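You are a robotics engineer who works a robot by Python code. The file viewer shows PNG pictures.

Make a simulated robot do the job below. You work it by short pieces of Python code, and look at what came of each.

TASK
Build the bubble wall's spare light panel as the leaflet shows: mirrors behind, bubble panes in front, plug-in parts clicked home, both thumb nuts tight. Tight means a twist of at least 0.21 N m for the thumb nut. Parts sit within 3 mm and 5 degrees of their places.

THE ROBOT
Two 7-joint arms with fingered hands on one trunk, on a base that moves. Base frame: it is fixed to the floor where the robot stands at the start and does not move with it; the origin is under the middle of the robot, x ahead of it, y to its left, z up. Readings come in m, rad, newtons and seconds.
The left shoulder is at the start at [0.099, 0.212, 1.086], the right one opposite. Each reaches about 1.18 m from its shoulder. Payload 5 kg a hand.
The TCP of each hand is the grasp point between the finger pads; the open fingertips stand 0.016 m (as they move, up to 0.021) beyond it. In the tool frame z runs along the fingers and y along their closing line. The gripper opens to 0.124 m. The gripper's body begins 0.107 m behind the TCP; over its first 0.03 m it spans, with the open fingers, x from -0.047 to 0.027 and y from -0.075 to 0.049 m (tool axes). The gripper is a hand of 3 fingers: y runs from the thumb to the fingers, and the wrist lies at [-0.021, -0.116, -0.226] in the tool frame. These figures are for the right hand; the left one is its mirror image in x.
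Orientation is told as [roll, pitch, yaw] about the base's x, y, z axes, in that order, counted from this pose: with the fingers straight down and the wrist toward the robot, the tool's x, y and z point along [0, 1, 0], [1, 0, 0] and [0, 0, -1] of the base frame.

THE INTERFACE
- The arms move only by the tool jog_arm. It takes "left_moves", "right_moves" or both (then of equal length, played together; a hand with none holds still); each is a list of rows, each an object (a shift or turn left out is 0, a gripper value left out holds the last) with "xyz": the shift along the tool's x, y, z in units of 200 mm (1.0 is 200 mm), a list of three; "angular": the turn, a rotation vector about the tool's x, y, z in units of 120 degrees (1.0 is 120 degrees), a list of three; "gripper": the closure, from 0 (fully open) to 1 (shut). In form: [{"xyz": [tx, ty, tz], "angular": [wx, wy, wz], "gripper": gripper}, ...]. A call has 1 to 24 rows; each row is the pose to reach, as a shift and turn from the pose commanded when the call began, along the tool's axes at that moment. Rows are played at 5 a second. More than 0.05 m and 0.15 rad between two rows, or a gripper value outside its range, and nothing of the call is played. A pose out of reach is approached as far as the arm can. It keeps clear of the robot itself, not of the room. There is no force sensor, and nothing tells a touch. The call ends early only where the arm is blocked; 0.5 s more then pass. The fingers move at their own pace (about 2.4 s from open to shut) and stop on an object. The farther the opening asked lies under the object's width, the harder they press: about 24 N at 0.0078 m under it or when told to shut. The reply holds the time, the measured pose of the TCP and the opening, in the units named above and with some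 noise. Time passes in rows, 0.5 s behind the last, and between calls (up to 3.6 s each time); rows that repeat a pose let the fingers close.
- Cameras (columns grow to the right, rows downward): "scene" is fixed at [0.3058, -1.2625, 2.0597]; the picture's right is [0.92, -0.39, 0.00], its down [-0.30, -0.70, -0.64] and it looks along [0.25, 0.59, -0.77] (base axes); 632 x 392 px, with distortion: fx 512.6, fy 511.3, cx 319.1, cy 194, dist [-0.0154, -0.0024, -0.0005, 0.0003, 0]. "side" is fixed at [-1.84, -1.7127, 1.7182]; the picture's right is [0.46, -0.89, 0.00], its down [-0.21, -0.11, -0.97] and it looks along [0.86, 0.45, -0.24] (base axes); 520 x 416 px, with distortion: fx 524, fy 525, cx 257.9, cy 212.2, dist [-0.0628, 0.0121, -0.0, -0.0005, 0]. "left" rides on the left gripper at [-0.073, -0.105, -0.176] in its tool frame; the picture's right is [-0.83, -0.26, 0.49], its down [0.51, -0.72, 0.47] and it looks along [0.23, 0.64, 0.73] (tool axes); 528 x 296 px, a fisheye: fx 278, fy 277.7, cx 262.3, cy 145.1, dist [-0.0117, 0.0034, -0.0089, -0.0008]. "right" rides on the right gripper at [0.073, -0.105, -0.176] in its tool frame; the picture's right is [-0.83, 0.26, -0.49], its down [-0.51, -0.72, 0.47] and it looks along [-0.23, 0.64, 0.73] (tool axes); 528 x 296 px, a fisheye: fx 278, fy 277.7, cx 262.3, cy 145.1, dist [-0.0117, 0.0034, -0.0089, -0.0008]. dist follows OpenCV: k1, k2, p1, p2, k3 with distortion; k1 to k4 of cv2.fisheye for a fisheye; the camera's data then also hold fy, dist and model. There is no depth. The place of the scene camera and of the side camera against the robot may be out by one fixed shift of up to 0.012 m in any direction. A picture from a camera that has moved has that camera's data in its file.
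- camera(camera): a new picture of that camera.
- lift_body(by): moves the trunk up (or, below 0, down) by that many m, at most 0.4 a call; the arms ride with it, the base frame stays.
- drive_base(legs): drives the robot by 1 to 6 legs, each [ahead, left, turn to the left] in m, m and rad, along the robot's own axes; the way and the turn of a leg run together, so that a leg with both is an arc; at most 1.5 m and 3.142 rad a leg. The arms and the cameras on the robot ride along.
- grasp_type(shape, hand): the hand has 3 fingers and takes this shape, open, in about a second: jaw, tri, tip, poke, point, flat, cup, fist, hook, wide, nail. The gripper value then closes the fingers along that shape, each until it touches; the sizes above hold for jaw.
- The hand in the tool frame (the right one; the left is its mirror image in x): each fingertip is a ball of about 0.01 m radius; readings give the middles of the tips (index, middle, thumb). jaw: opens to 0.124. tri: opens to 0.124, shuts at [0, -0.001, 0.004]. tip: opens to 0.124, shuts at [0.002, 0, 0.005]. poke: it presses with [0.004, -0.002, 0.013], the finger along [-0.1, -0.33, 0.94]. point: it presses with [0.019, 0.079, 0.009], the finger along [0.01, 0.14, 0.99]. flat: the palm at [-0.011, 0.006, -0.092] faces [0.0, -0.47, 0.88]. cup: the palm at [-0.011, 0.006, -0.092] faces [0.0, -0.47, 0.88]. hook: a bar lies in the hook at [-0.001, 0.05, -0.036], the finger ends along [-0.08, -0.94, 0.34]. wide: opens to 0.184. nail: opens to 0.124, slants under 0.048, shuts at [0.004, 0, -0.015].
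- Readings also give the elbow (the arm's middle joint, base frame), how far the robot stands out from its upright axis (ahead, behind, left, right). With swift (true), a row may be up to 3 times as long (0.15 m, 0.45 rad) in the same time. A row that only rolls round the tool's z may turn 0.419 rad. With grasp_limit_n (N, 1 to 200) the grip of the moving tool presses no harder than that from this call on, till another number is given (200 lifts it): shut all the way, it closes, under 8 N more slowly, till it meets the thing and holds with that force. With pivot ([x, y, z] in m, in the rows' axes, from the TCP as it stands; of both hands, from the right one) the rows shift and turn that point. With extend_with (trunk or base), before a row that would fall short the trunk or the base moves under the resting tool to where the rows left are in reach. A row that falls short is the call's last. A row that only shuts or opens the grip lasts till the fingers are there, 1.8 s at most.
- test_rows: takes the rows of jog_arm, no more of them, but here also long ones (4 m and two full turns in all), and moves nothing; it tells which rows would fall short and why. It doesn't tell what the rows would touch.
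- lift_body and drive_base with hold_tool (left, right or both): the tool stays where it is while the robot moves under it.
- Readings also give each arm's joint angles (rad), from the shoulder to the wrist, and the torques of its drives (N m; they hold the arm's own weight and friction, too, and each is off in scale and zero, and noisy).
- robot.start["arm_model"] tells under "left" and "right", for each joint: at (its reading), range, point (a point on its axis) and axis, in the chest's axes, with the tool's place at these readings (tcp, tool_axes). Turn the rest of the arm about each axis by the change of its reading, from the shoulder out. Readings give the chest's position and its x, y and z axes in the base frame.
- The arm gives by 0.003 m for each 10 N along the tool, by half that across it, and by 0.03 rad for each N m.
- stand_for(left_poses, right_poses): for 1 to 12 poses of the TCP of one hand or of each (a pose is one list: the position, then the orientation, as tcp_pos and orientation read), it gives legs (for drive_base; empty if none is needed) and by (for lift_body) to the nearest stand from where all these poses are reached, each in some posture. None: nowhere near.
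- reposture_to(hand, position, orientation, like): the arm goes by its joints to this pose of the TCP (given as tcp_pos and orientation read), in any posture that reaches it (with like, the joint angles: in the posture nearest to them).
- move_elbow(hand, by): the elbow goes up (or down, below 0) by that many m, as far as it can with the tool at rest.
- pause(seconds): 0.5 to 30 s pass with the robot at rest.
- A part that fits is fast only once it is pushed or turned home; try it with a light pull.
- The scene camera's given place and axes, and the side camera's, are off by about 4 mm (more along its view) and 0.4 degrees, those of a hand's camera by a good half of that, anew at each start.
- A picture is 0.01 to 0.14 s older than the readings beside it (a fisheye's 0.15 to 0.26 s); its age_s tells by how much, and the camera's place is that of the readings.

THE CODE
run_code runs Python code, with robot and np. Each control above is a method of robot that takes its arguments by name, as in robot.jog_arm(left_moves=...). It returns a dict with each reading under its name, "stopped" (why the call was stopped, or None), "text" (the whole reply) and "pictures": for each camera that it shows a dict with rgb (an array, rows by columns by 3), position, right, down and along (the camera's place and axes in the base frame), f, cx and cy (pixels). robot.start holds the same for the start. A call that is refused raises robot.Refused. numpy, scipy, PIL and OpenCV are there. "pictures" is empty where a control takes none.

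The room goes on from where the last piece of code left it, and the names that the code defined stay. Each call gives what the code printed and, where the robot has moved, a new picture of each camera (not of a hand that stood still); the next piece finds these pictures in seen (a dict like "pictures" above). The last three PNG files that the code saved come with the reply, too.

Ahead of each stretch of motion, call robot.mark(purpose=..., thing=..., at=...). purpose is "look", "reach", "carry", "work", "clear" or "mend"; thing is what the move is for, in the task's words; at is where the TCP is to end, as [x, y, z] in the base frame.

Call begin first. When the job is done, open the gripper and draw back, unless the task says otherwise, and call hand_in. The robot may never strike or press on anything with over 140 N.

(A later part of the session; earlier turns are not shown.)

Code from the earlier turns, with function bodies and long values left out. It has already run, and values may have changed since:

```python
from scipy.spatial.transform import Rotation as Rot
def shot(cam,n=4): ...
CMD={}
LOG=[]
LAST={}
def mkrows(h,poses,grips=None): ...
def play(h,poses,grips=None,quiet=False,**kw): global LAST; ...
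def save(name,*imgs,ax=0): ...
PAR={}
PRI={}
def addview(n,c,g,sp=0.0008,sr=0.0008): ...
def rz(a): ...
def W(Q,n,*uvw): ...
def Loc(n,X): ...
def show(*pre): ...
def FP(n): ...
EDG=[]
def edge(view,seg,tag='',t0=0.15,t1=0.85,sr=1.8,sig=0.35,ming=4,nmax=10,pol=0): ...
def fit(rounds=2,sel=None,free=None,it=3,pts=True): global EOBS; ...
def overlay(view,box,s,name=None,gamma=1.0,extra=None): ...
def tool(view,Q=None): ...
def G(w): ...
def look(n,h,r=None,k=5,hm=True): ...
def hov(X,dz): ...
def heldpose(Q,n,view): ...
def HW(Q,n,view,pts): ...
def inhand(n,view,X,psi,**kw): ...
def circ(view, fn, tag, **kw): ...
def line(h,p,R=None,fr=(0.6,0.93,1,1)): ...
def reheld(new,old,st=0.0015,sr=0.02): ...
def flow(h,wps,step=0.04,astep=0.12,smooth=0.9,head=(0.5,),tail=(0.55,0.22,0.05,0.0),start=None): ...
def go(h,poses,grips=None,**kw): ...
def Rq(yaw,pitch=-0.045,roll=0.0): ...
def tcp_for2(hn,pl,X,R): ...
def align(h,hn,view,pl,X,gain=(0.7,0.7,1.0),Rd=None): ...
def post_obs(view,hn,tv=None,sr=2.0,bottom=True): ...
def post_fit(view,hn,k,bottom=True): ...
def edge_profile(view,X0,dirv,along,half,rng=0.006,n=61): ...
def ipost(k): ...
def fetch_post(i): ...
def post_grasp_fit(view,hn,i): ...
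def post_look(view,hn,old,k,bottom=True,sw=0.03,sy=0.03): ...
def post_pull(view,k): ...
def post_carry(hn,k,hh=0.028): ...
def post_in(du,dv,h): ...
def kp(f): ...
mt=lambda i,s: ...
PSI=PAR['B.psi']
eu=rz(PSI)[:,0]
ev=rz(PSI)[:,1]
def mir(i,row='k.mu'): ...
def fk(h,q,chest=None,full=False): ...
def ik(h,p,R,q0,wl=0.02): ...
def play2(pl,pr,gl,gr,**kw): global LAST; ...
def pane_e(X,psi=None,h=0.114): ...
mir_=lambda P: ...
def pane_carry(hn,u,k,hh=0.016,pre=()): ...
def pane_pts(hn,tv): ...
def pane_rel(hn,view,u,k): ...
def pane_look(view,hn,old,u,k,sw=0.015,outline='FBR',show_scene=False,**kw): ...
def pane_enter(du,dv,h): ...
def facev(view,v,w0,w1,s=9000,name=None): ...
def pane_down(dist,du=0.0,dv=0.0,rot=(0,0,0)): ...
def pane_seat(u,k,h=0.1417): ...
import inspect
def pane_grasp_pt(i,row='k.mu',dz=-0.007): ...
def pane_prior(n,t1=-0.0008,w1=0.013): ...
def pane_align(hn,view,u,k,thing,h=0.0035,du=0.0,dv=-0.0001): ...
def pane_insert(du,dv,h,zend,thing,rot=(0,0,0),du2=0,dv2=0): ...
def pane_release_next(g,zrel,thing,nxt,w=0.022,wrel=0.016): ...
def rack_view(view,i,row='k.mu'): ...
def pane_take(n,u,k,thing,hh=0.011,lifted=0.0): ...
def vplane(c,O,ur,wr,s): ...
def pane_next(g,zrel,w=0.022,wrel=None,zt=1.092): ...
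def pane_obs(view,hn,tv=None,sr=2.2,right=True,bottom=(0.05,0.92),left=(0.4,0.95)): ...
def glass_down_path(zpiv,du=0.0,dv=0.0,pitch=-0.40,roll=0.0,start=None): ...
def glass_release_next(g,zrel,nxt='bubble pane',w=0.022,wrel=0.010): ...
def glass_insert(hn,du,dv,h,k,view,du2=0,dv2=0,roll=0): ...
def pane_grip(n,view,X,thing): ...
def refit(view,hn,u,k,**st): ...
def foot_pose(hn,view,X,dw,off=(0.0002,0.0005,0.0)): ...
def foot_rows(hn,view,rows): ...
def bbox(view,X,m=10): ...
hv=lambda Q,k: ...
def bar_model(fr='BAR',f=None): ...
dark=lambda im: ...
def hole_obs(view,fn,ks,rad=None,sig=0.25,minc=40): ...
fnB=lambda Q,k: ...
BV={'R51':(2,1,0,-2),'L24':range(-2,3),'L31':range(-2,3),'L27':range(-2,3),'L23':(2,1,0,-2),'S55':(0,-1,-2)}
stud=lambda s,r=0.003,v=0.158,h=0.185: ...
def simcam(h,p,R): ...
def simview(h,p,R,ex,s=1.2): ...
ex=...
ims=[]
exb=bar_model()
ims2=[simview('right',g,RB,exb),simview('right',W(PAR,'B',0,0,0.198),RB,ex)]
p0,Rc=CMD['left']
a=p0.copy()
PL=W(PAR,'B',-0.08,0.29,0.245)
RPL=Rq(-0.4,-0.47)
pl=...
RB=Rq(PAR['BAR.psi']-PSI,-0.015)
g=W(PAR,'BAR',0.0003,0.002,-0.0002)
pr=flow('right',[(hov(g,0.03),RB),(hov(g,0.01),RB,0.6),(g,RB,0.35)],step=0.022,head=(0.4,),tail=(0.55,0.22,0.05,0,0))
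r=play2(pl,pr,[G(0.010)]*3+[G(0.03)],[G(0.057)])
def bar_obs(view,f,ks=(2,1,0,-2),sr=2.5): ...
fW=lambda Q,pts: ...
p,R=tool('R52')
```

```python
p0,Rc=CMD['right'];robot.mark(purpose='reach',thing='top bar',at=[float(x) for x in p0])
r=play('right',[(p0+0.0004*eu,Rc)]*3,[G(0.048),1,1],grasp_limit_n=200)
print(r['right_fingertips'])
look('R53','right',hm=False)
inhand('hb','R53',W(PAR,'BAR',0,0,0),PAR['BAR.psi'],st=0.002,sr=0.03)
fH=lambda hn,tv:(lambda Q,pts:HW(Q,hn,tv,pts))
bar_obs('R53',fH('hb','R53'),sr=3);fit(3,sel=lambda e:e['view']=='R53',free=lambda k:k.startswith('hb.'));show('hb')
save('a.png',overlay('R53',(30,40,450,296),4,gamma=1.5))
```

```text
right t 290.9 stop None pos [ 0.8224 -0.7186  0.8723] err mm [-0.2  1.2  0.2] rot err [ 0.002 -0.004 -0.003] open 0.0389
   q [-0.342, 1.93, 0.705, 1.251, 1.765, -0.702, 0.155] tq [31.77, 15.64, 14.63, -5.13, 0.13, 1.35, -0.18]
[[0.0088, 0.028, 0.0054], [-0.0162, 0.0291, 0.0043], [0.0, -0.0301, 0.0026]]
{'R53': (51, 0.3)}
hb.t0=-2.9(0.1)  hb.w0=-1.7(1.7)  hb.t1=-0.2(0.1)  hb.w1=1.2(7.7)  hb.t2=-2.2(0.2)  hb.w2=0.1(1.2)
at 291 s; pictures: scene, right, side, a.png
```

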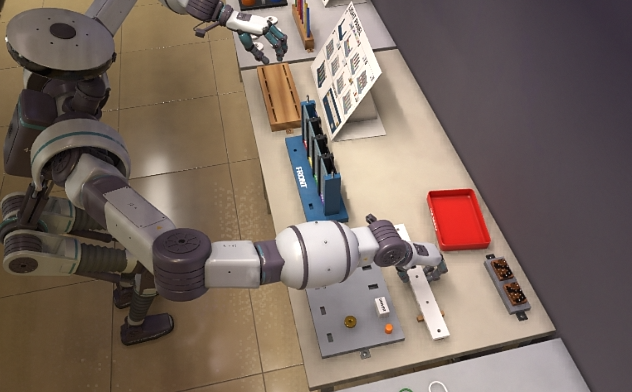

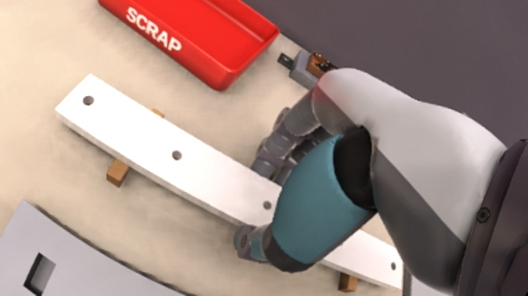

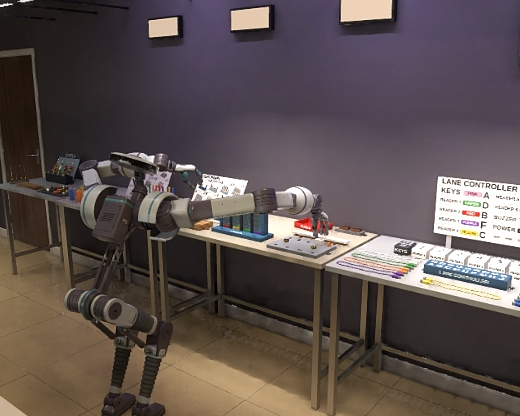

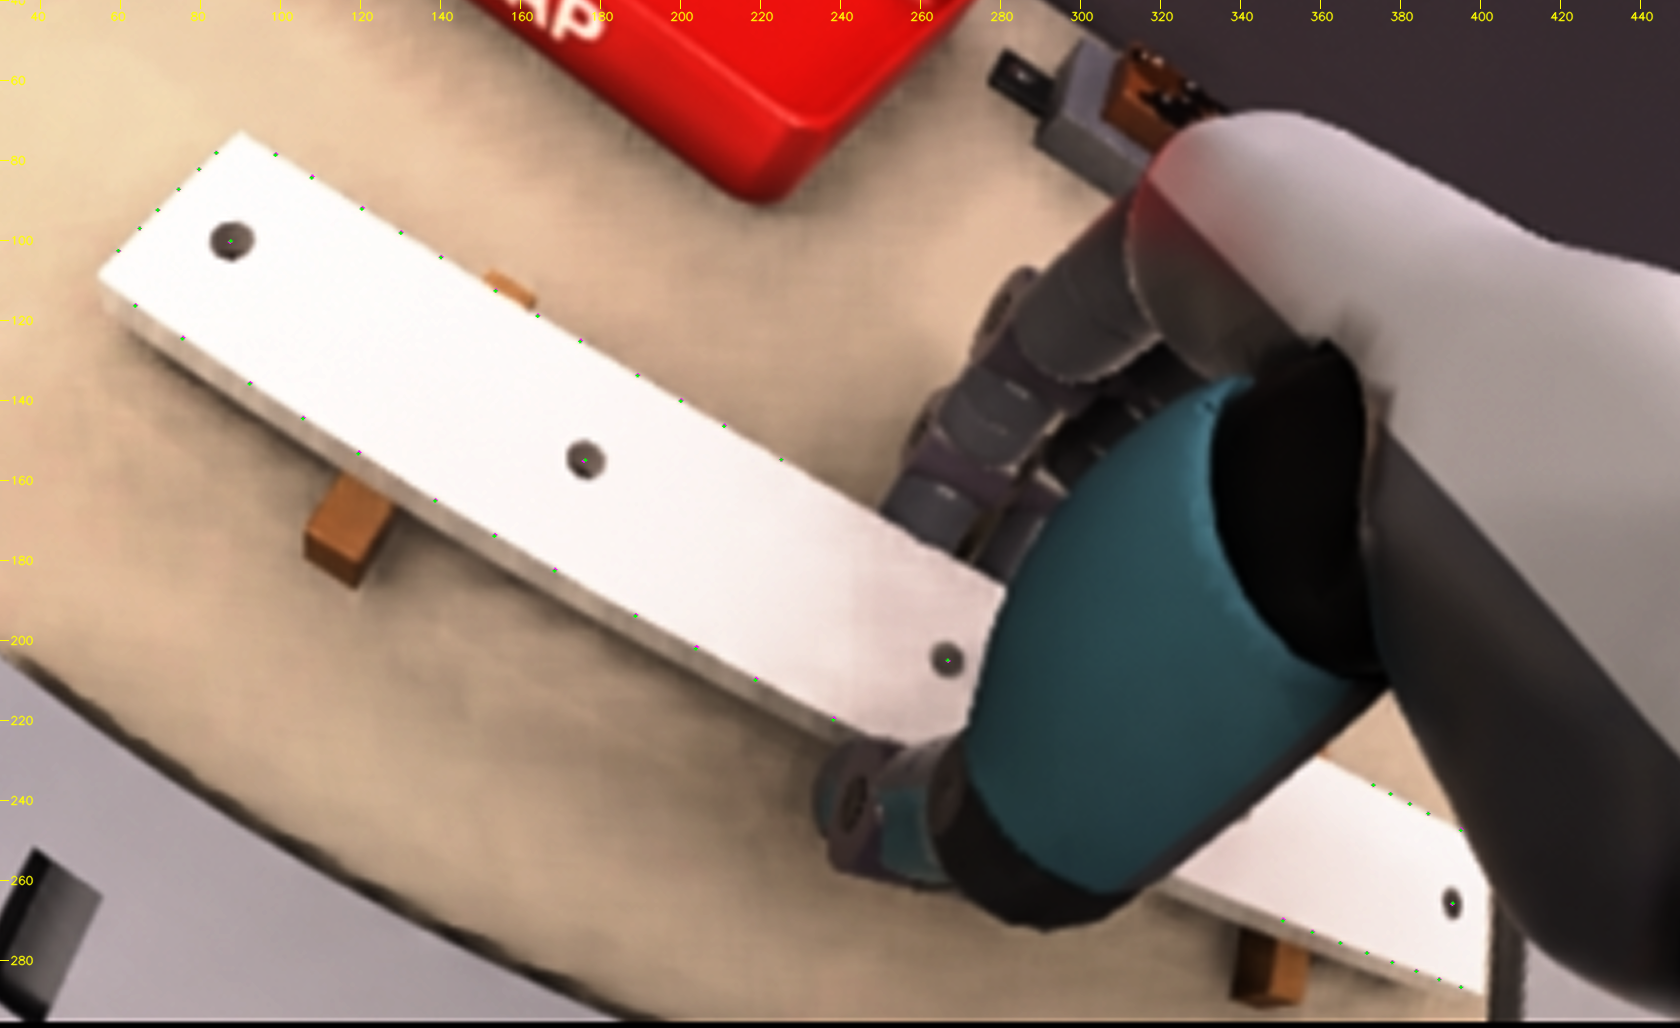

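```python
p0,Rc=CMD['right'];RB=Rq(0,-0.015)
tp=tcp_for2('hb',(0,0,0),W(PAR,'B',0,0,0.2005),RB);zt=tp[2]+0.022
b=W(PAR,'B',0.11,-0.385,0);b[2]=zt-0.02;c_=W(PAR,'B',0.01,-0.2,0);c_[2]=zt
ps=flow('right',[(hov(p0,0.025),Rc,0.45),(b,RB),(c_,RB),(np.r_[tp[:2]-0.025*ev[:2],zt],RB),(hov(tp,0.008),RB,0.5),(tp,RB,0.3)],step=0.04,head=(0.3,0.7),tail=(0.55,0.22,0.05,0,0),smooth=0.9)
print(len(ps),np.round([Loc('B',p) for p,R in ps],3).tolist())
assert len(ps)<=24
robot.mark(purpose='carry',thing='top bar',at=[float(x) for x in tp])
r=go('right',ps);print(r['right_fingertips'])
look('R54','right',hm=False);look('L52','left',hm=False);addview('S59',shot('scene',6),'scene')
reheld('hb2','hb',0.0015,0.02)
exh=lambda hn,tv:bar_model(f=lambda P_:HW(PAR,hn,tv,P_))
save('a.png',overlay('R54',(0,30,450,296),4,gamma=1.0,extra=exh('hb2','R54')+stud(1,v=0.1586)+stud(-1,v=0.1586)))
save('b.png',overlay('L52',(320,0,528,200),5,gamma=1.0,extra=exh('hb2','R54')),overlay('S59',(270,70,370,230),6,gamma=1.0,extra=exh('hb2','R54')),ax=1)
```

```text
24 [[0.171, -0.415, 0.004], [0.17, -0.414, 0.018], [0.163, -0.411, 0.044], [0.152, -0.406, 0.079], [0.14, -0.4, 0.115], [0.127, -0.393, 0.15], [0.114, -0.385, 0.183], [0.099, -0.364, 0.201], [0.081, -0.332, 0.206], [0.063, -0.298, 0.21], [0.045, -0.265, 0.213], [0.027, -0.232, 0.217], [0.014, -0.197, 0.219], [0.008, -0.16, 0.22], [0.006, -0.122, 0.22], [0.004, -0.084, 0.22], [0.002, -0.047, 0.22], [0.0, -0.018, 0.216], [0.0, -0.002, 0.207], [0.0, 0.003, 0.201], [0.0, 0.003, 0.199], [0.0, 0.003, 0.198], [0.0, 0.003, 0.198], [0.0, 0.003, 0.198]]
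right t 295.8 stop None pos [ 0.7303 -0.2785  1.0708] err mm [ 1.2 -0.1 -0.6] rot err [0.002 0.001 0.003] open 0.038
   q [0.035, 2.199, 0.817, 2.012, 1.477, -1.141, 1.175] tq [30.54, 11.47, 13.62, -9.66, -1.71, 1.01, -0.12]
[[0.0088, 0.028, 0.0054], [-0.0162, 0.0291, 0.0043], [0.0007, -0.0299, 0.0043]]
at 296 s; pictures: scene, right, side, a.png, b.png
```

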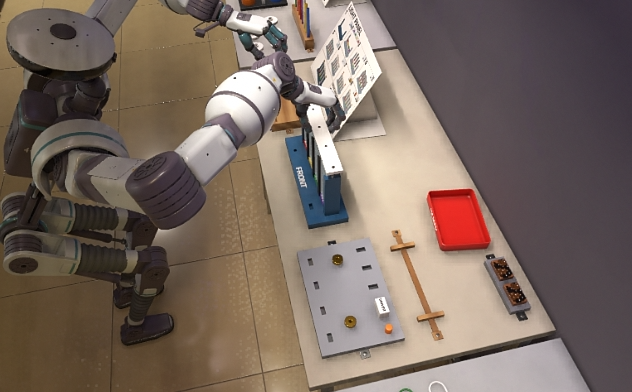

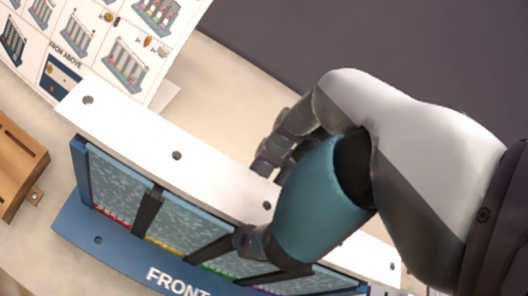

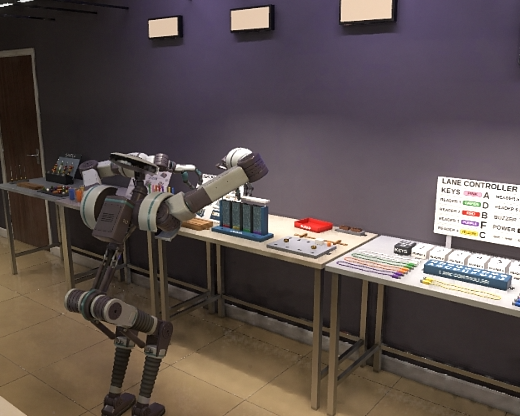

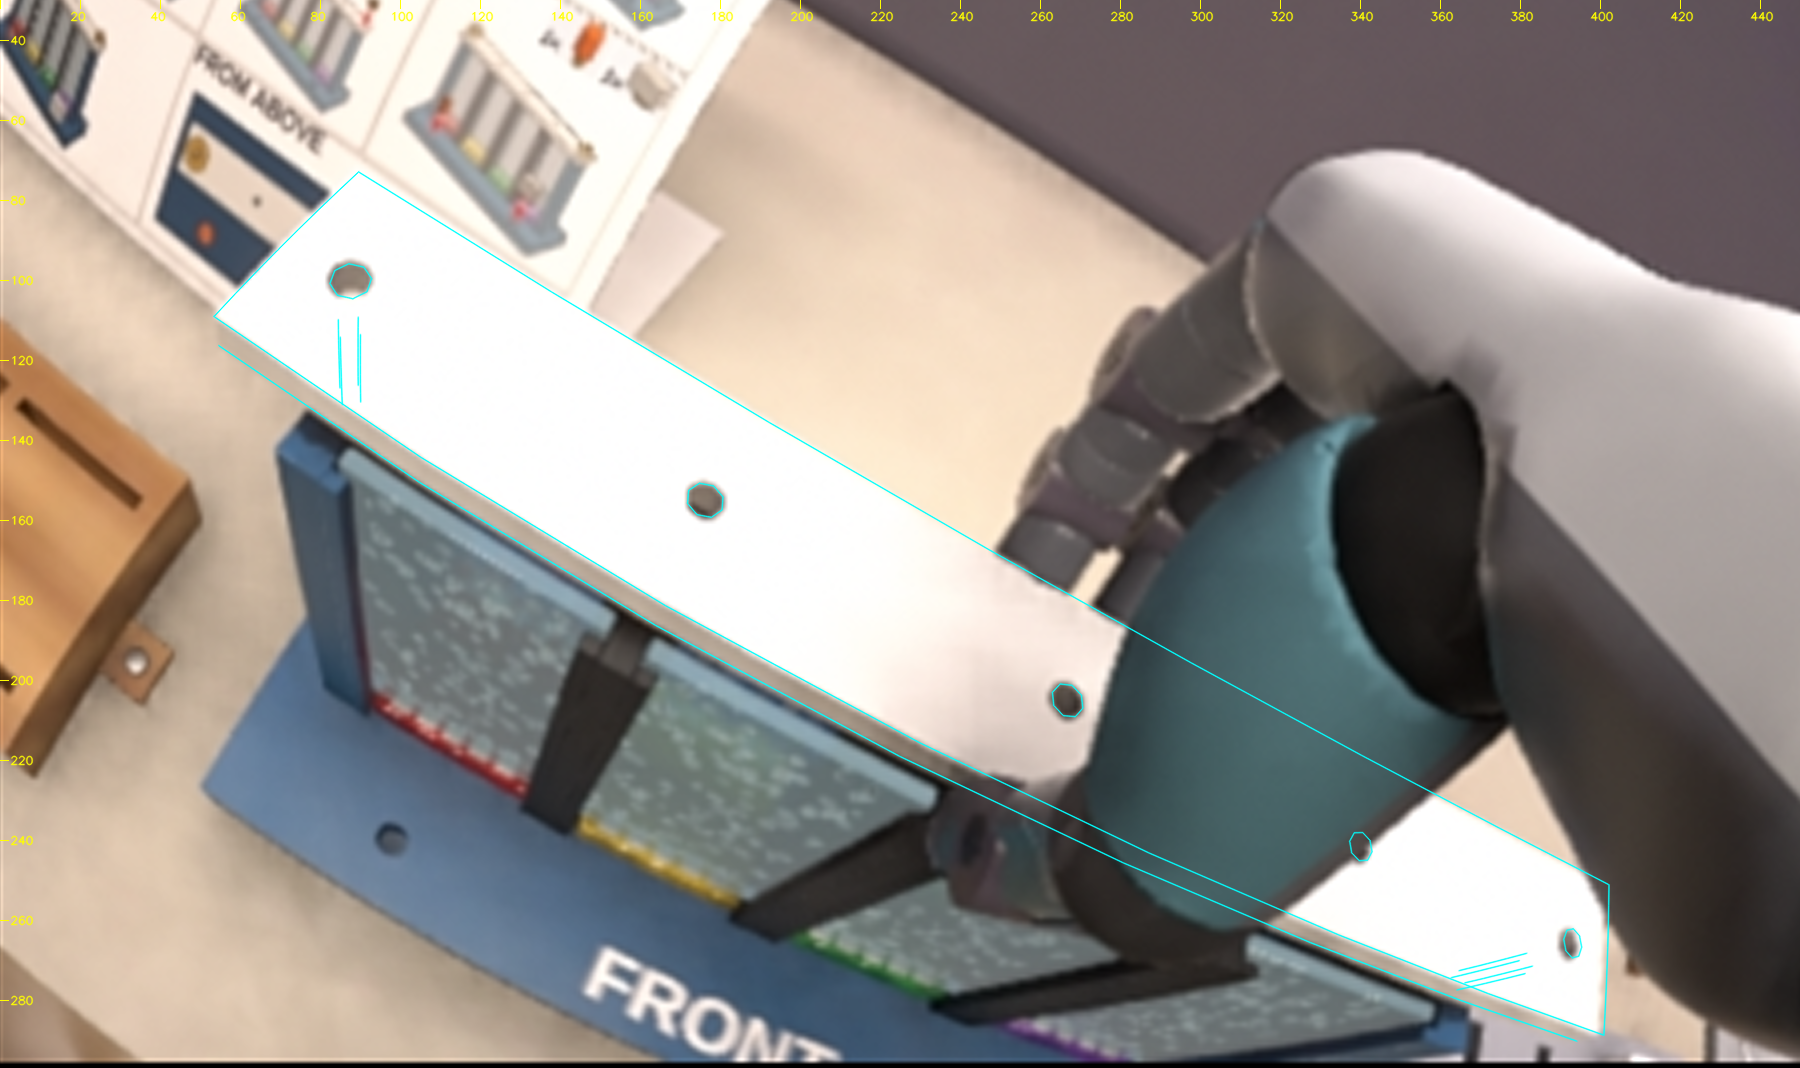

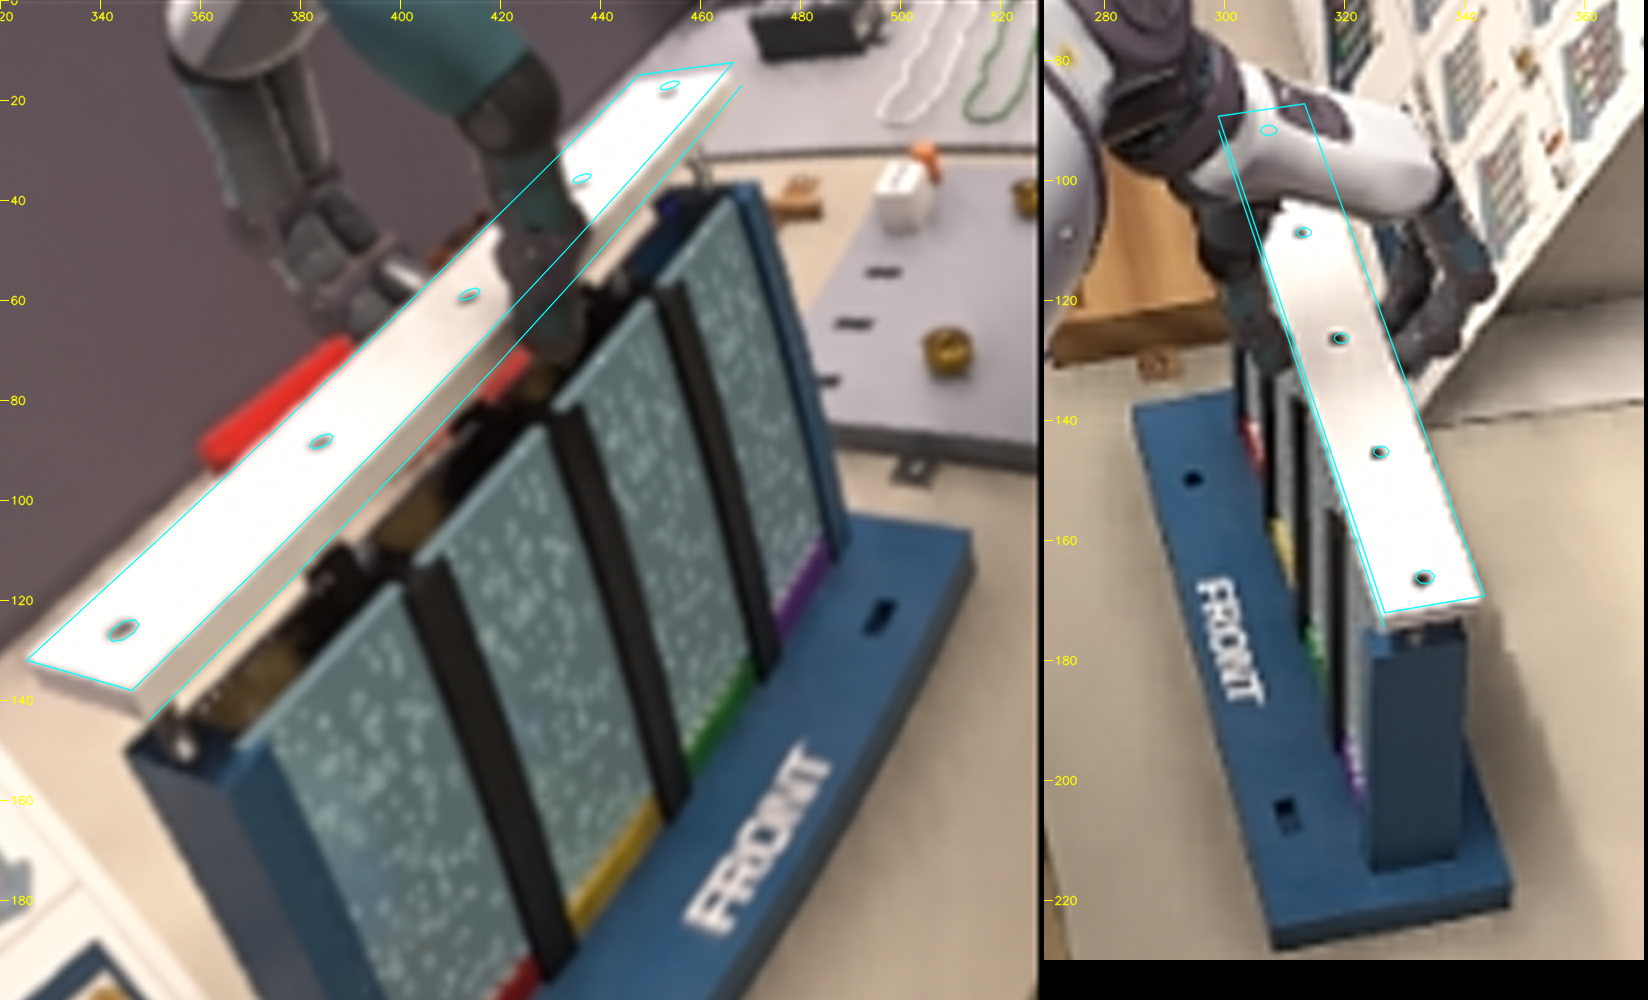

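```python
SV=0.1586
def Bseg(view,a,b,**kw):
    """a,b: functions of Q giving B coords"""
    edge(view,lambda Q:W(Q,'B',[a(Q),b(Q)]),'bs',**kw);EDG[-1]['polys']=[]
def base_obs2(view,kind):
    f,l,bk=(lambda Q:Q['b.f']),(lambda Q:Q['b.l']),(lambda Q:Q['b.b']);U,O,I,H=(lambda Q:Q['b.eu']),(lambda Q:Q['b.eo']),(lambda Q:Q['b.ei']),(lambda Q:Q['b.eh'])
    kn=lambda:(circ(view,lambda Q:(W(Q,'B',Q['b.cu'],Q['b.kv'],0),Q['b.kr']),'sock',sr=2),EDG[-1].update(polys=[]))
    if kind=='R':
        Bseg(view,lambda Q:(f(Q),l(Q),0),lambda Q:(f(Q),0.07,0),t0=0.05,t1=0.95,nmax=10)
        Bseg(view,lambda Q:(f(Q),l(Q),0),lambda Q:(-0.005,l(Q),0),t0=0.08,t1=0.95,nmax=8);kn()
        Bseg(view,lambda Q:(-U(Q),O(Q),0.05),lambda Q:(-U(Q),O(Q),H(Q)),t0=0.05,t1=0.95,nmax=12)
        Bseg(view,lambda Q:(-U(Q),O(Q),H(Q)),lambda Q:(-0.012,O(Q),H(Q)),t0=0.3,t1=0.9,nmax=3)
    if kind=='L':
        Bseg(view,lambda Q:(f(Q),l(Q),-Q['b.t']),lambda Q:(f(Q),-l(Q),-Q['b.t']),t0=0.05,t1=0.95,nmax=14)
        Bseg(view,lambda Q:(f(Q),-l(Q),0),lambda Q:(-0.03,-l(Q),0),t0=0.1,t1=0.9,nmax=6);kn()
        Bseg(view,lambda Q:(bk(Q),l(Q),-Q['b.t']),lambda Q:(f(Q),l(Q),-Q['b.t']),t0=0.1,t1=0.9,nmax=8)
        Bseg(view,lambda Q:(U(Q),O(Q),0.03),lambda Q:(U(Q),O(Q),H(Q)),t0=0.05,t1=0.95,nmax=12)
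        Bseg(view,lambda Q:(-U(Q),-O(Q),0.02),lambda Q:(-U(Q),-O(Q),H(Q)),t0=0.05,t1=0.95,nmax=12)
        Bseg(view,lambda Q:(-U(Q),-O(Q),H(Q)),lambda Q:(0.0,-O(Q),H(Q)),t0=0.15,t1=0.7,nmax=3)
    if kind=='S':
        Bseg(view,lambda Q:(f(Q),l(Q),-Q['b.t']),lambda Q:(f(Q),-l(Q),-Q['b.t']),t0=0.05,t1=0.95,nmax=14)
        Bseg(view,lambda Q:(U(Q),-O(Q),0.07),lambda Q:(U(Q),-O(Q),H(Q)),t0=0.05,t1=0.95,nmax=8)
def bar_rel(hn,tv):
    X=HW(PAR,hn,tv,[(0,s*PAR['br.e'],-PAR['br.t']) for s in(1,-1)]);q=np.array([Loc('B',x) for x in X])-[[0,SV,0.185],[0,-SV,0.185]]
    o=Rot.from_matrix(rz(PSI).T@heldpose(PAR,hn,tv)[1]).as_rotvec()
    print('L hole',np.round(q[0]*1e3,1),'R hole',np.round(q[1]*1e3,1),'rot',np.round(o,4),'tool-cmd',np.round((tool(tv)[0]-CMD['right'][0])*1e3,1));return q,o
def bar_fit(hn,Rv,Lv,Sv,sks=(1,0,-1,-2),lks=(2,1,0,-2)):
    f=fH(hn,Rv);bar_obs(Rv,f,ks=(2,1,0,-2),sr=2)
    EDG[-5]['t1']=0.8
    base_obs2(Rv,'R');base_obs2(Lv,'L')
    hole_obs(Lv,lambda Q,k:f(Q,[(0,hv(Q,k),0)])[0],lks,rad=3.5,minc=25,sig=0.3);hole_obs(Sv,lambda Q,k:f(Q,[(0,hv(Q,k),0)])[0],sks,rad=2.5,sig=0.2)
    fit(3,sel=lambda e:e['view'] in(Rv,Lv,Sv),free=lambda k:k.split('.')[0] in(hn,Rv,Lv));show(hn,Rv,Lv)
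    save('a.png',overlay(Rv,(30,60,420,296),4,gamma=1.0));save('b.png',overlay(Lv,(320,0,528,280),4,gamma=1.0),overlay(Sv,(290,90,360,200),10,gamma=1.0),ax=1)
    return bar_rel(hn,Rv)
q,o=bar_fit('hb2','R54','L52','S59')
```

```text
skip L52 -2 53.18431 [-4.9793 -9.5197]
{'R54': (97, 0.24), 'L52': (69, 0.25), 'S59': (8, 0.13)}
hb2.t0=-2.9(0.1)  hb2.w0=6.5(1.4)  hb2.t1=-0.4(0.1)  hb2.w1=-10.9(7.4)  hb2.t2=-2.1(0.2)  hb2.w2=1.8(1.0)
R54.p0=-1.3(0.3)  R54.r0=0.4(0.7)  R54.p1=0.4(0.2)  R54.r1=0.2(0.7)  R54.p2=-0.2(0.3)  R54.r2=-0.2(0.7)
L52.p0=-1.2(0.4)  L52.r0=-0.8(0.6)  L52.p1=-0.1(0.3)  L52.r1=0.6(0.7)  L52.p2=0.4(0.4)  L52.r2=-0.9(0.7)
L hole [-1.5  0.1  6.3] R hole [ 1.  -0.   4.9] rot [ 0.0046 -0.0065  0.0078] tool-cmd [-0.1  0.1 -0.8]
at 296 s; pictures: a.png, b.png
```

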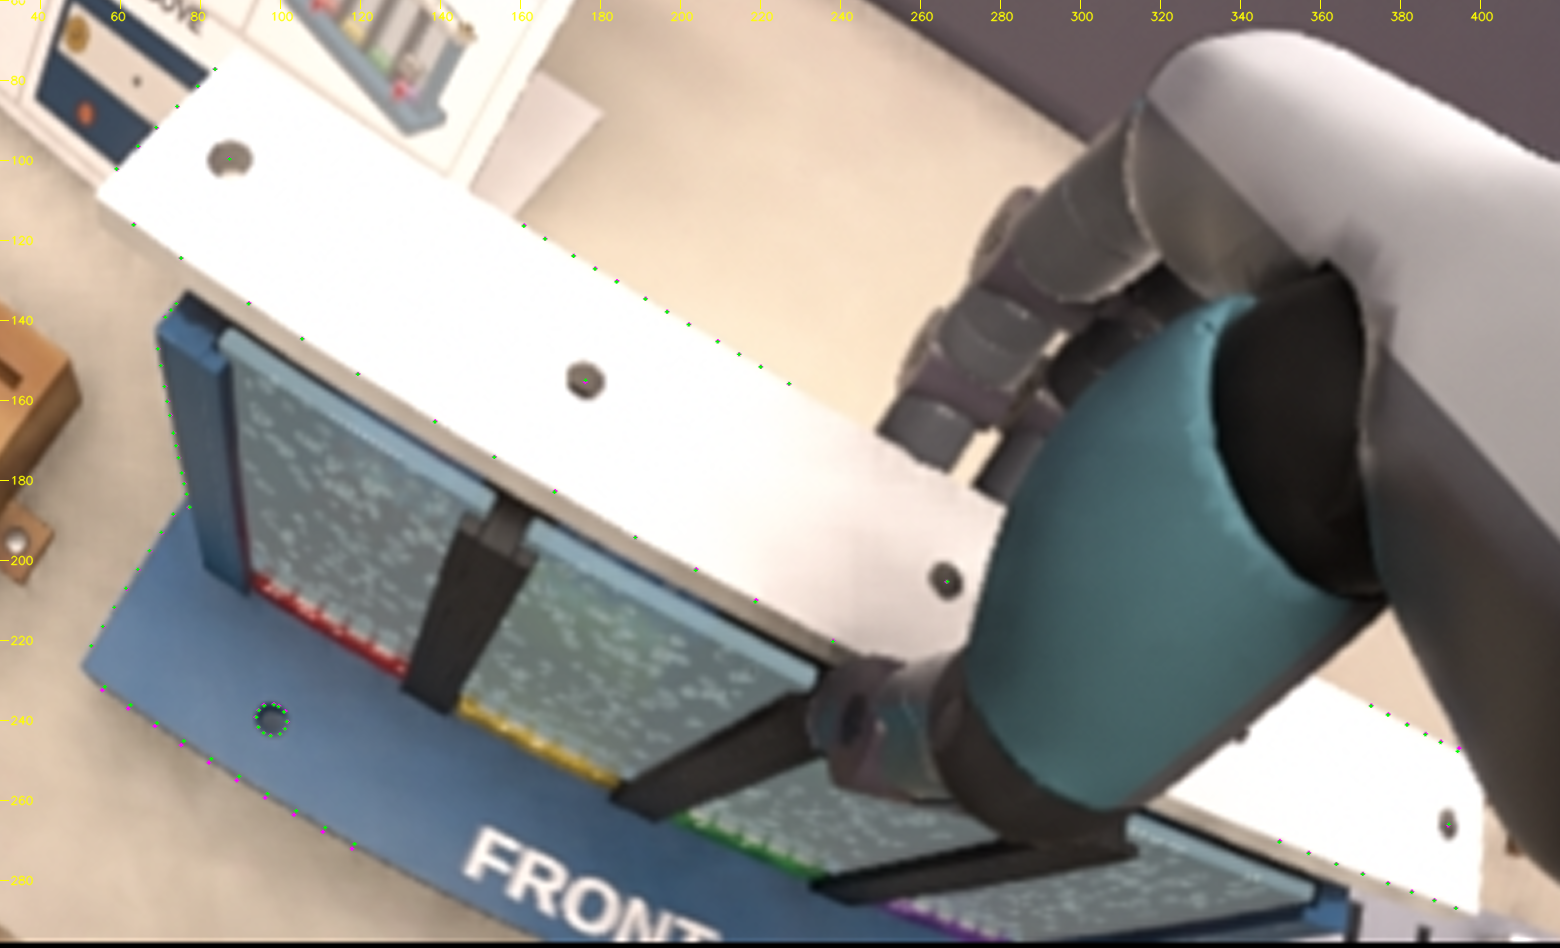

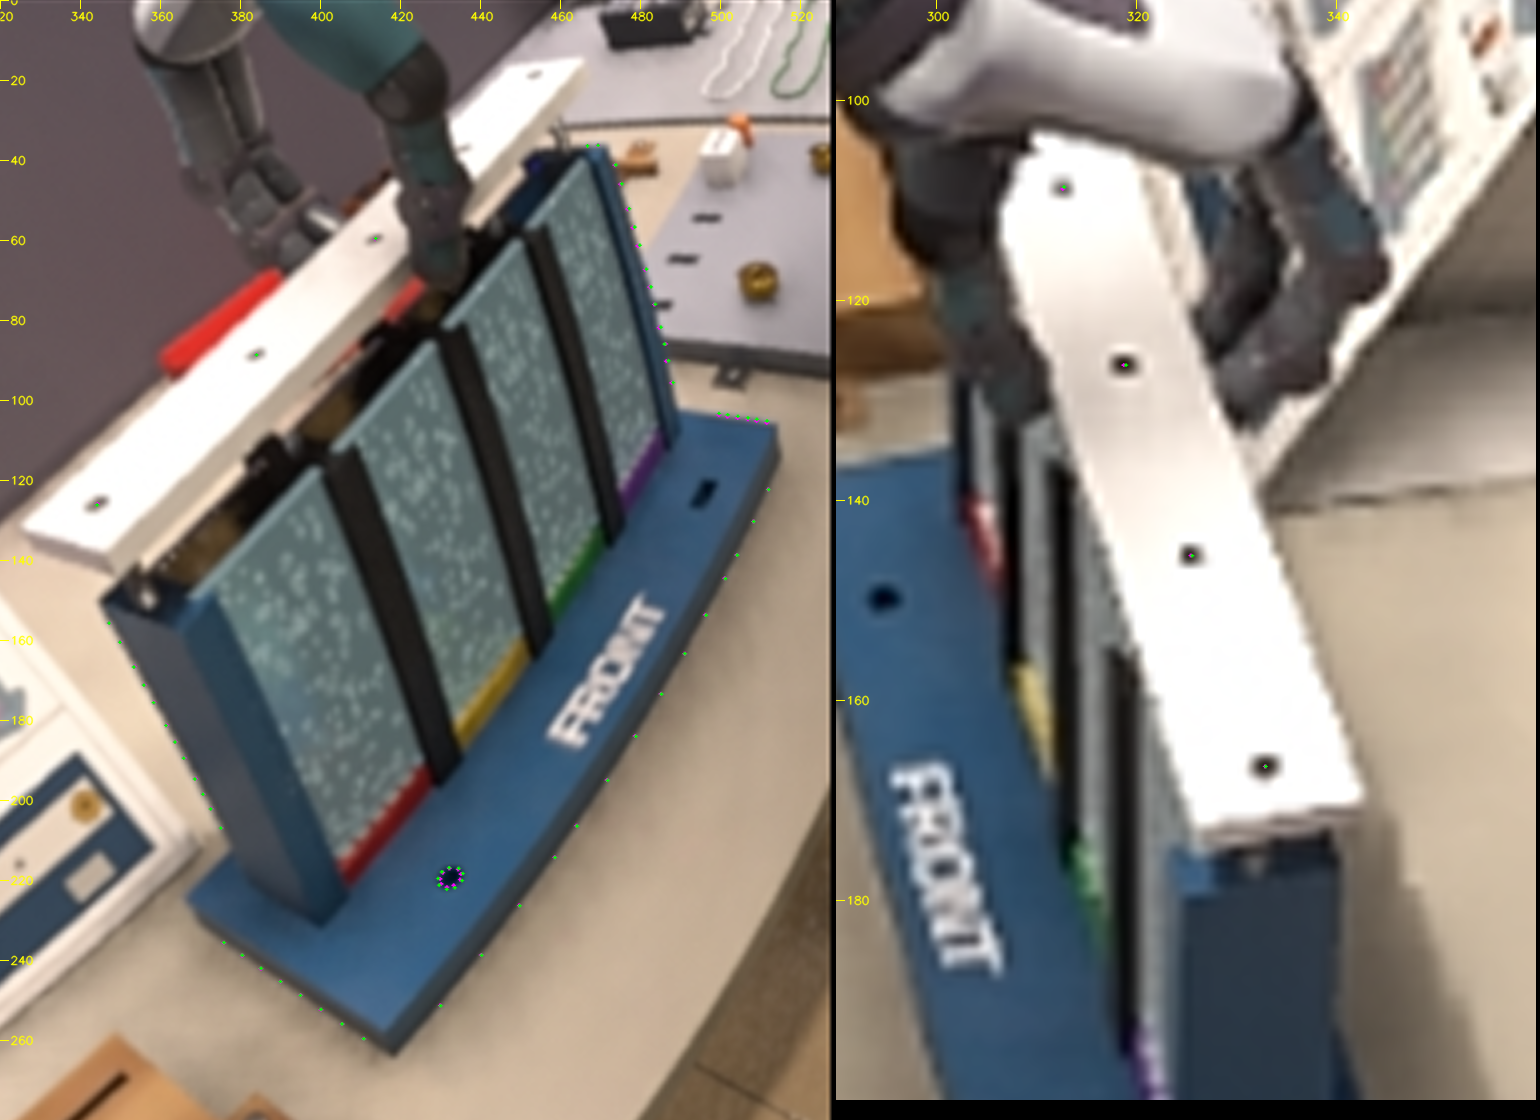

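```python
tp,Rn=align('right','hb2','R54',(0,0,-PAR['br.t']),W(PAR,'B',0,0,0.1875),gain=(0.9,0.3,0.9))
robot.mark(purpose='carry',thing='top bar',at=[float(x) for x in tp])
print(np.round(rz(PSI).T@(tp-CMD['right'][0])*1e3,1))
r=play('right',line('right',tp,Rn,fr=(0.6,0.95,1,1)))
src=inspect.getsource(base_obs2).replace("Bseg(view,lambda Q:(f(Q),l(Q),0),lambda Q:(f(Q),0.07,0)","Bseg(view,lambda Q:(f(Q),l(Q),-Q['b.t']),lambda Q:(f(Q),0.07,-Q['b.t'])")
exec(src)
def bar_look(hn,old,Rv,Lv,Sv,**kw):
    look(Rv,'right',hm=False);look(Lv,'left',hm=False);addview(Sv,shot('scene',6),'scene');reheld(hn,old,0.001,0.012)
    return bar_fit(hn,Rv,Lv,Sv,**kw)
q,o=bar_look('hb3','hb2','R55','L53','S60',lks=(2,1,0))
```

```text
[ 0.3  0.  -3.1]
right t 296.7 stop None pos [ 0.7298 -0.2793  1.0676] err mm [ 0.4 -0.8 -0.7] rot err [-0.002  0.001  0.003] open 0.037
   q [0.033, 2.204, 0.812, 2.012, 1.471, -1.145, 1.185] tq [29.98, 10.7, 14.74, -9.44, -1.25, 0.74, -0.09]
skip R55 2 142.51167 [ 3.4404 -3.8418]
skip R55 -2 165.1693 [-0.3404  4.2208]
{'R55': (92, 0.19), 'L53': (69, 0.21), 'S60': (8, 0.19)}
hb3.t0=-2.6(0.1)  hb3.w0=6.5(1.9)  hb3.t1=-0.1(0.2)  hb3.w1=-4.0(6.5)  hb3.t2=-1.6(0.3)  hb3.w2=-26.4(1.3)
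R55.p0=-0.4(0.3)  R55.r0=1.3(0.7)  R55.p1=1.0(0.2)  R55.r1=-0.5(0.7)  R55.p2=0.4(0.3)  R55.r2=-0.6(0.7)
L53.p0=-1.2(0.4)  L53.r0=-0.9(0.6)  L53.p1=-0.1(0.3)  L53.r1=0.6(0.7)  L53.p2=0.3(0.4)  L53.r2=-0.9(0.7)
L hole [4.6 0.5 2.1] R hole [-4.4  0.5  2.6] rot [-0.0015  0.0008 -0.0285] tool-cmd [-0.2  0.3 -0.4]
at 297 s; pictures: scene, side, a.png, b.png
```

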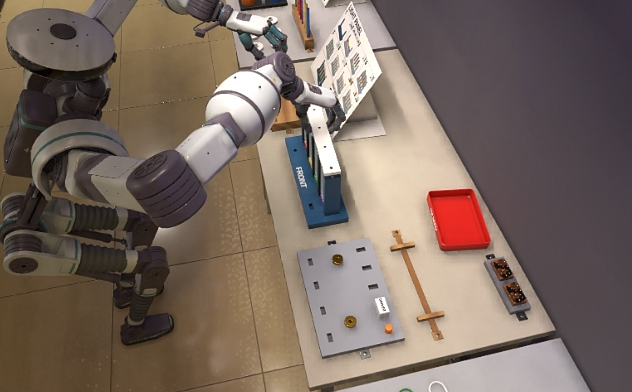

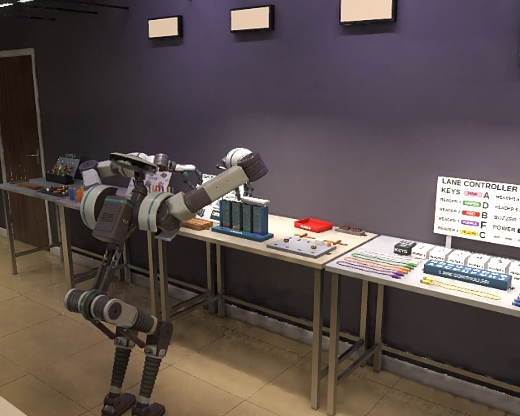

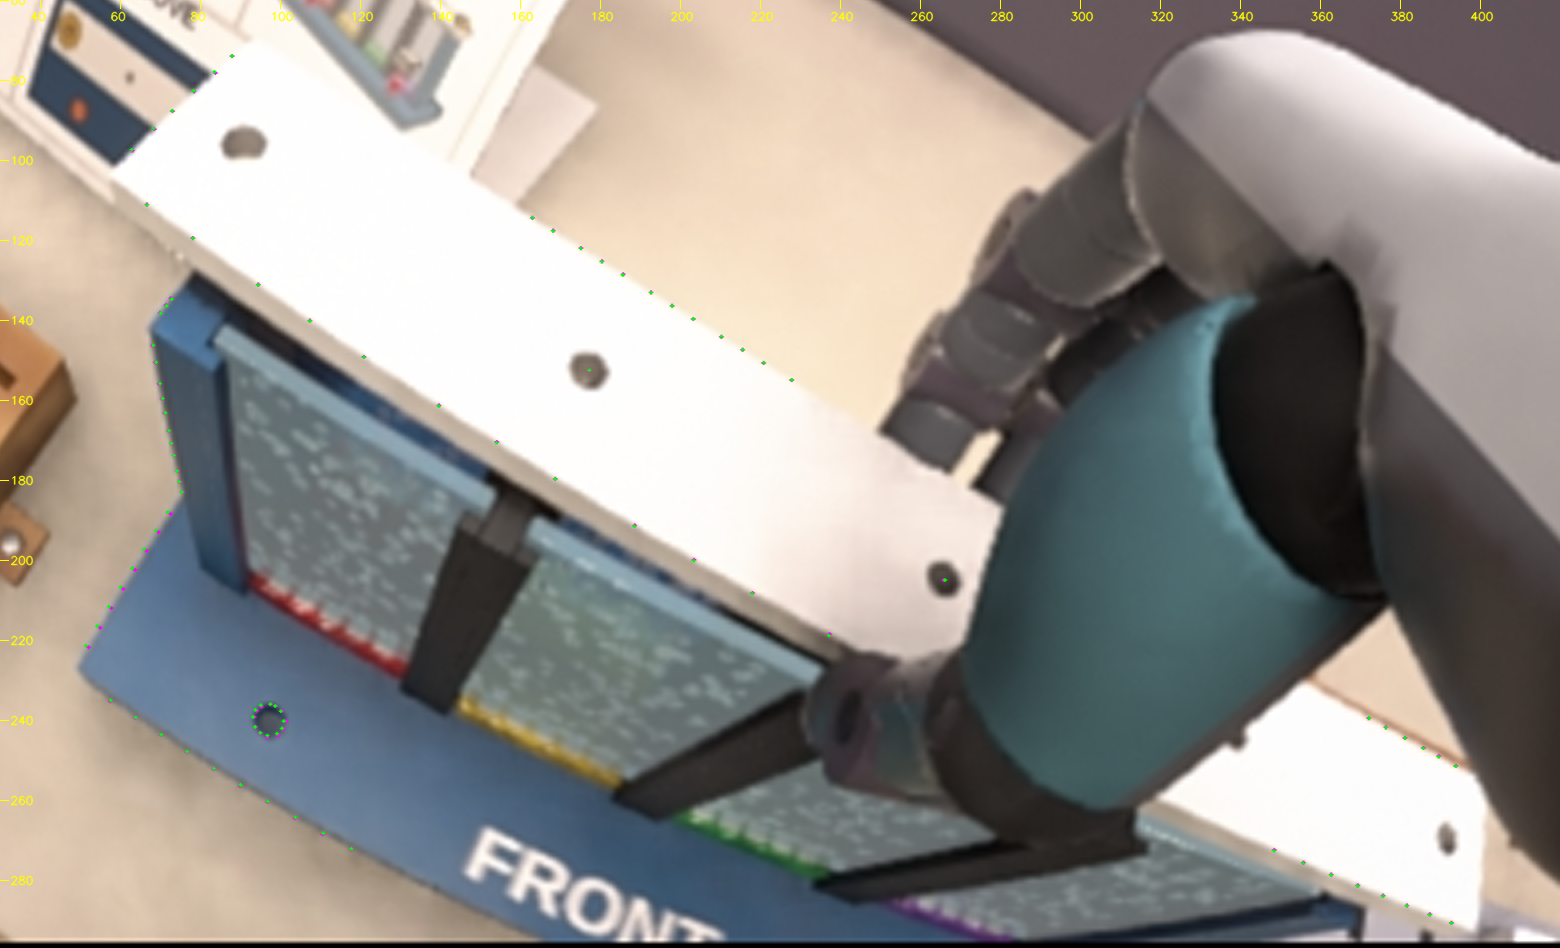

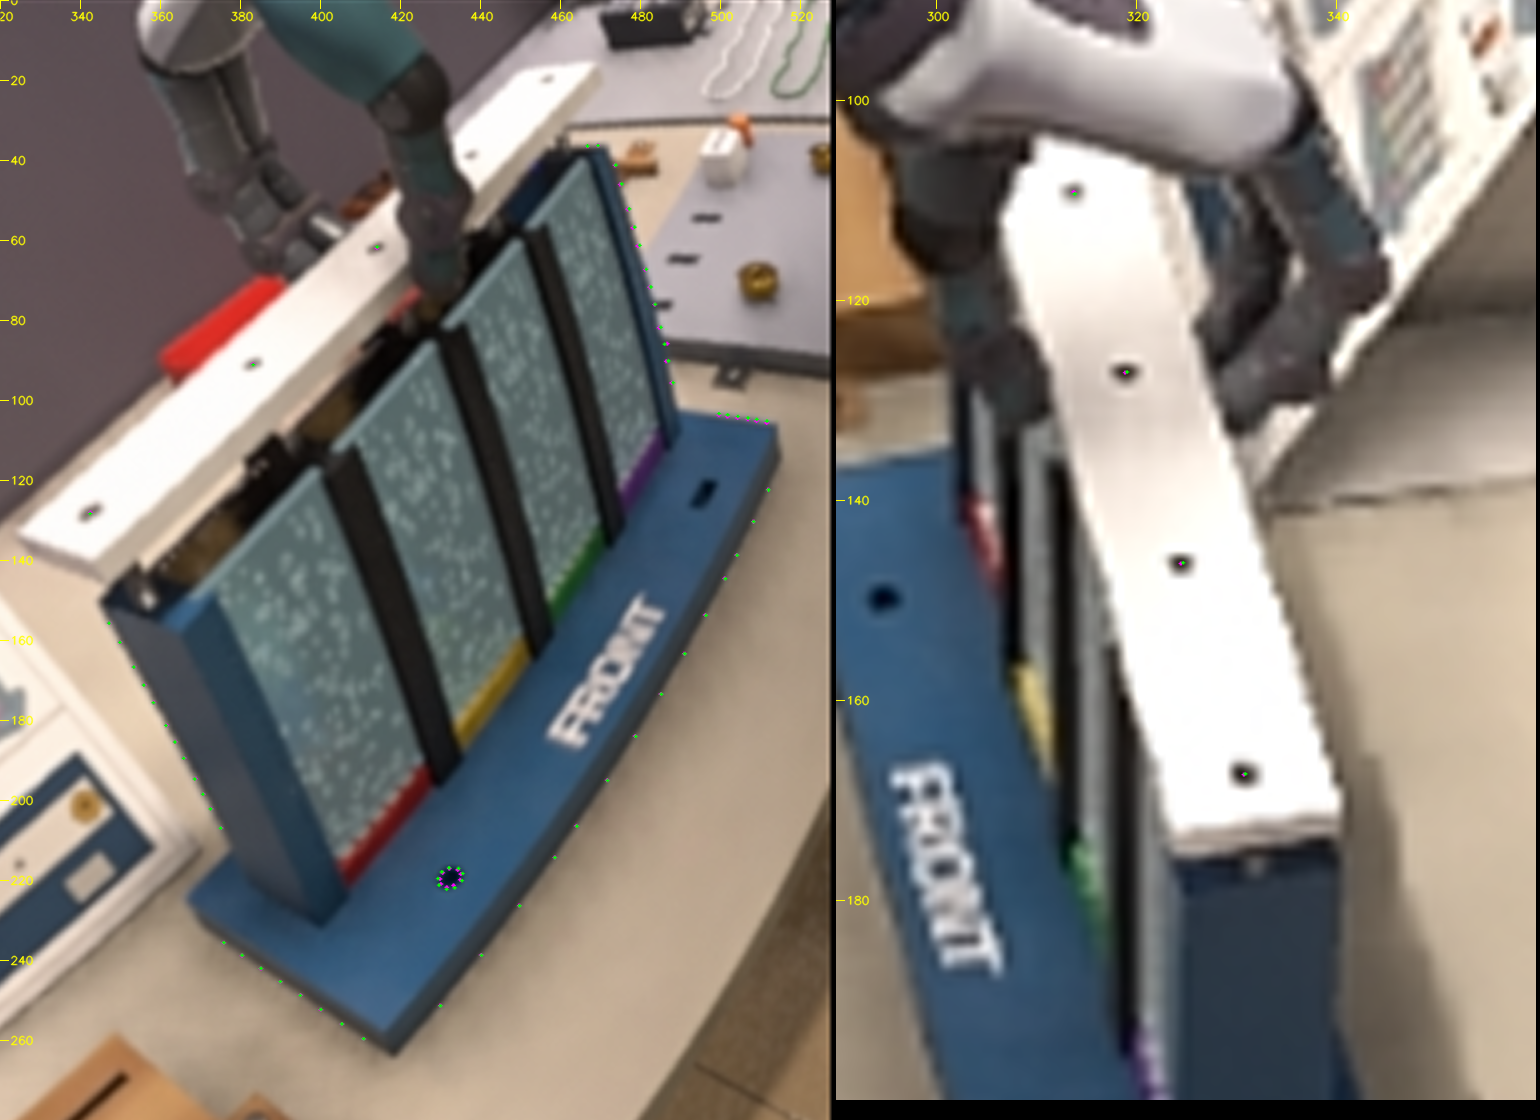

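```python
print([L['r']['right_fingertips'] for L in LOG[-3:]])
tp,Rn=align('right','hb3','R55',(0,0,-PAR['br.t']),W(PAR,'B',0,-0.0002,0.1873),gain=(0.5,0.0,0.97))
robot.mark(purpose='carry',thing='top bar',at=[float(x) for x in tp])
print(np.round(rz(PSI).T@(tp-CMD['right'][0])*1e3,1))
r=play('right',line('right',tp,Rn,fr=(0.5,0.9,1,1)));print(r['right_fingertips'])
q,o=bar_look('hb4','hb3','R56','L54','S61',lks=(2,1,0))
```

```text
[[[0.0088, 0.028, 0.0054], [-0.0162, 0.0291, 0.0043], [0.0, -0.0301, 0.0026]], [[0.0088, 0.028, 0.0054], [-0.0162, 0.0291, 0.0043], [0.0007, -0.0299, 0.0043]], [[0.0075, 0.0291, 0.0047], [-0.0162, 0.0291, 0.0043], [0.0021, -0.0289, 0.0032]]]
[-0.2 -0.7 -0.1]
right t 297.6 stop None pos [ 0.7299 -0.2793  1.0677] err mm [ 0.8 -0.2 -0.5] rot err [-0.002  0.    -0.007] open 0.0367
   q [0.031, 2.199, 0.813, 2.012, 1.475, -1.136, 1.162] tq [29.04, 10.46, 13.46, -9.82, -1.36, 0.86, -0.14]
[[0.0075, 0.0291, 0.0047], [-0.0157, 0.0291, 0.0037], [0.0021, -0.0289, 0.0032]]
{'R56': (96, 0.18), 'L54': (69, 0.22), 'S61': (8, 0.17)}
hb4.t0=-2.5(0.1)  hb4.w0=7.7(1.3)  hb4.t1=-0.0(0.1)  hb4.w1=12.9(6.3)  hb4.t2=-1.8(0.2)  hb4.w2=-46.2(1.0)
R56.p0=-0.8(0.2)  R56.r0=0.3(0.7)  R56.p1=0.4(0.2)  R56.r1=0.3(0.7)  R56.p2=0.2(0.3)  R56.r2=0.3(0.7)
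L54.p0=-1.2(0.4)  L54.r0=-0.7(0.6)  L54.p1=-0.0(0.3)  L54.r1=0.5(0.7)  L54.p2=0.5(0.4)  L54.r2=-1.0(0.7)
L hole [4.6 0.1 2.3] R hole [-4.4  0.1  2.5] rot [-0.0005  0.0188 -0.0284] tool-cmd [ 0.1  0.4 -0.5]
at 298 s; pictures: scene, side, a.png, b.png
```

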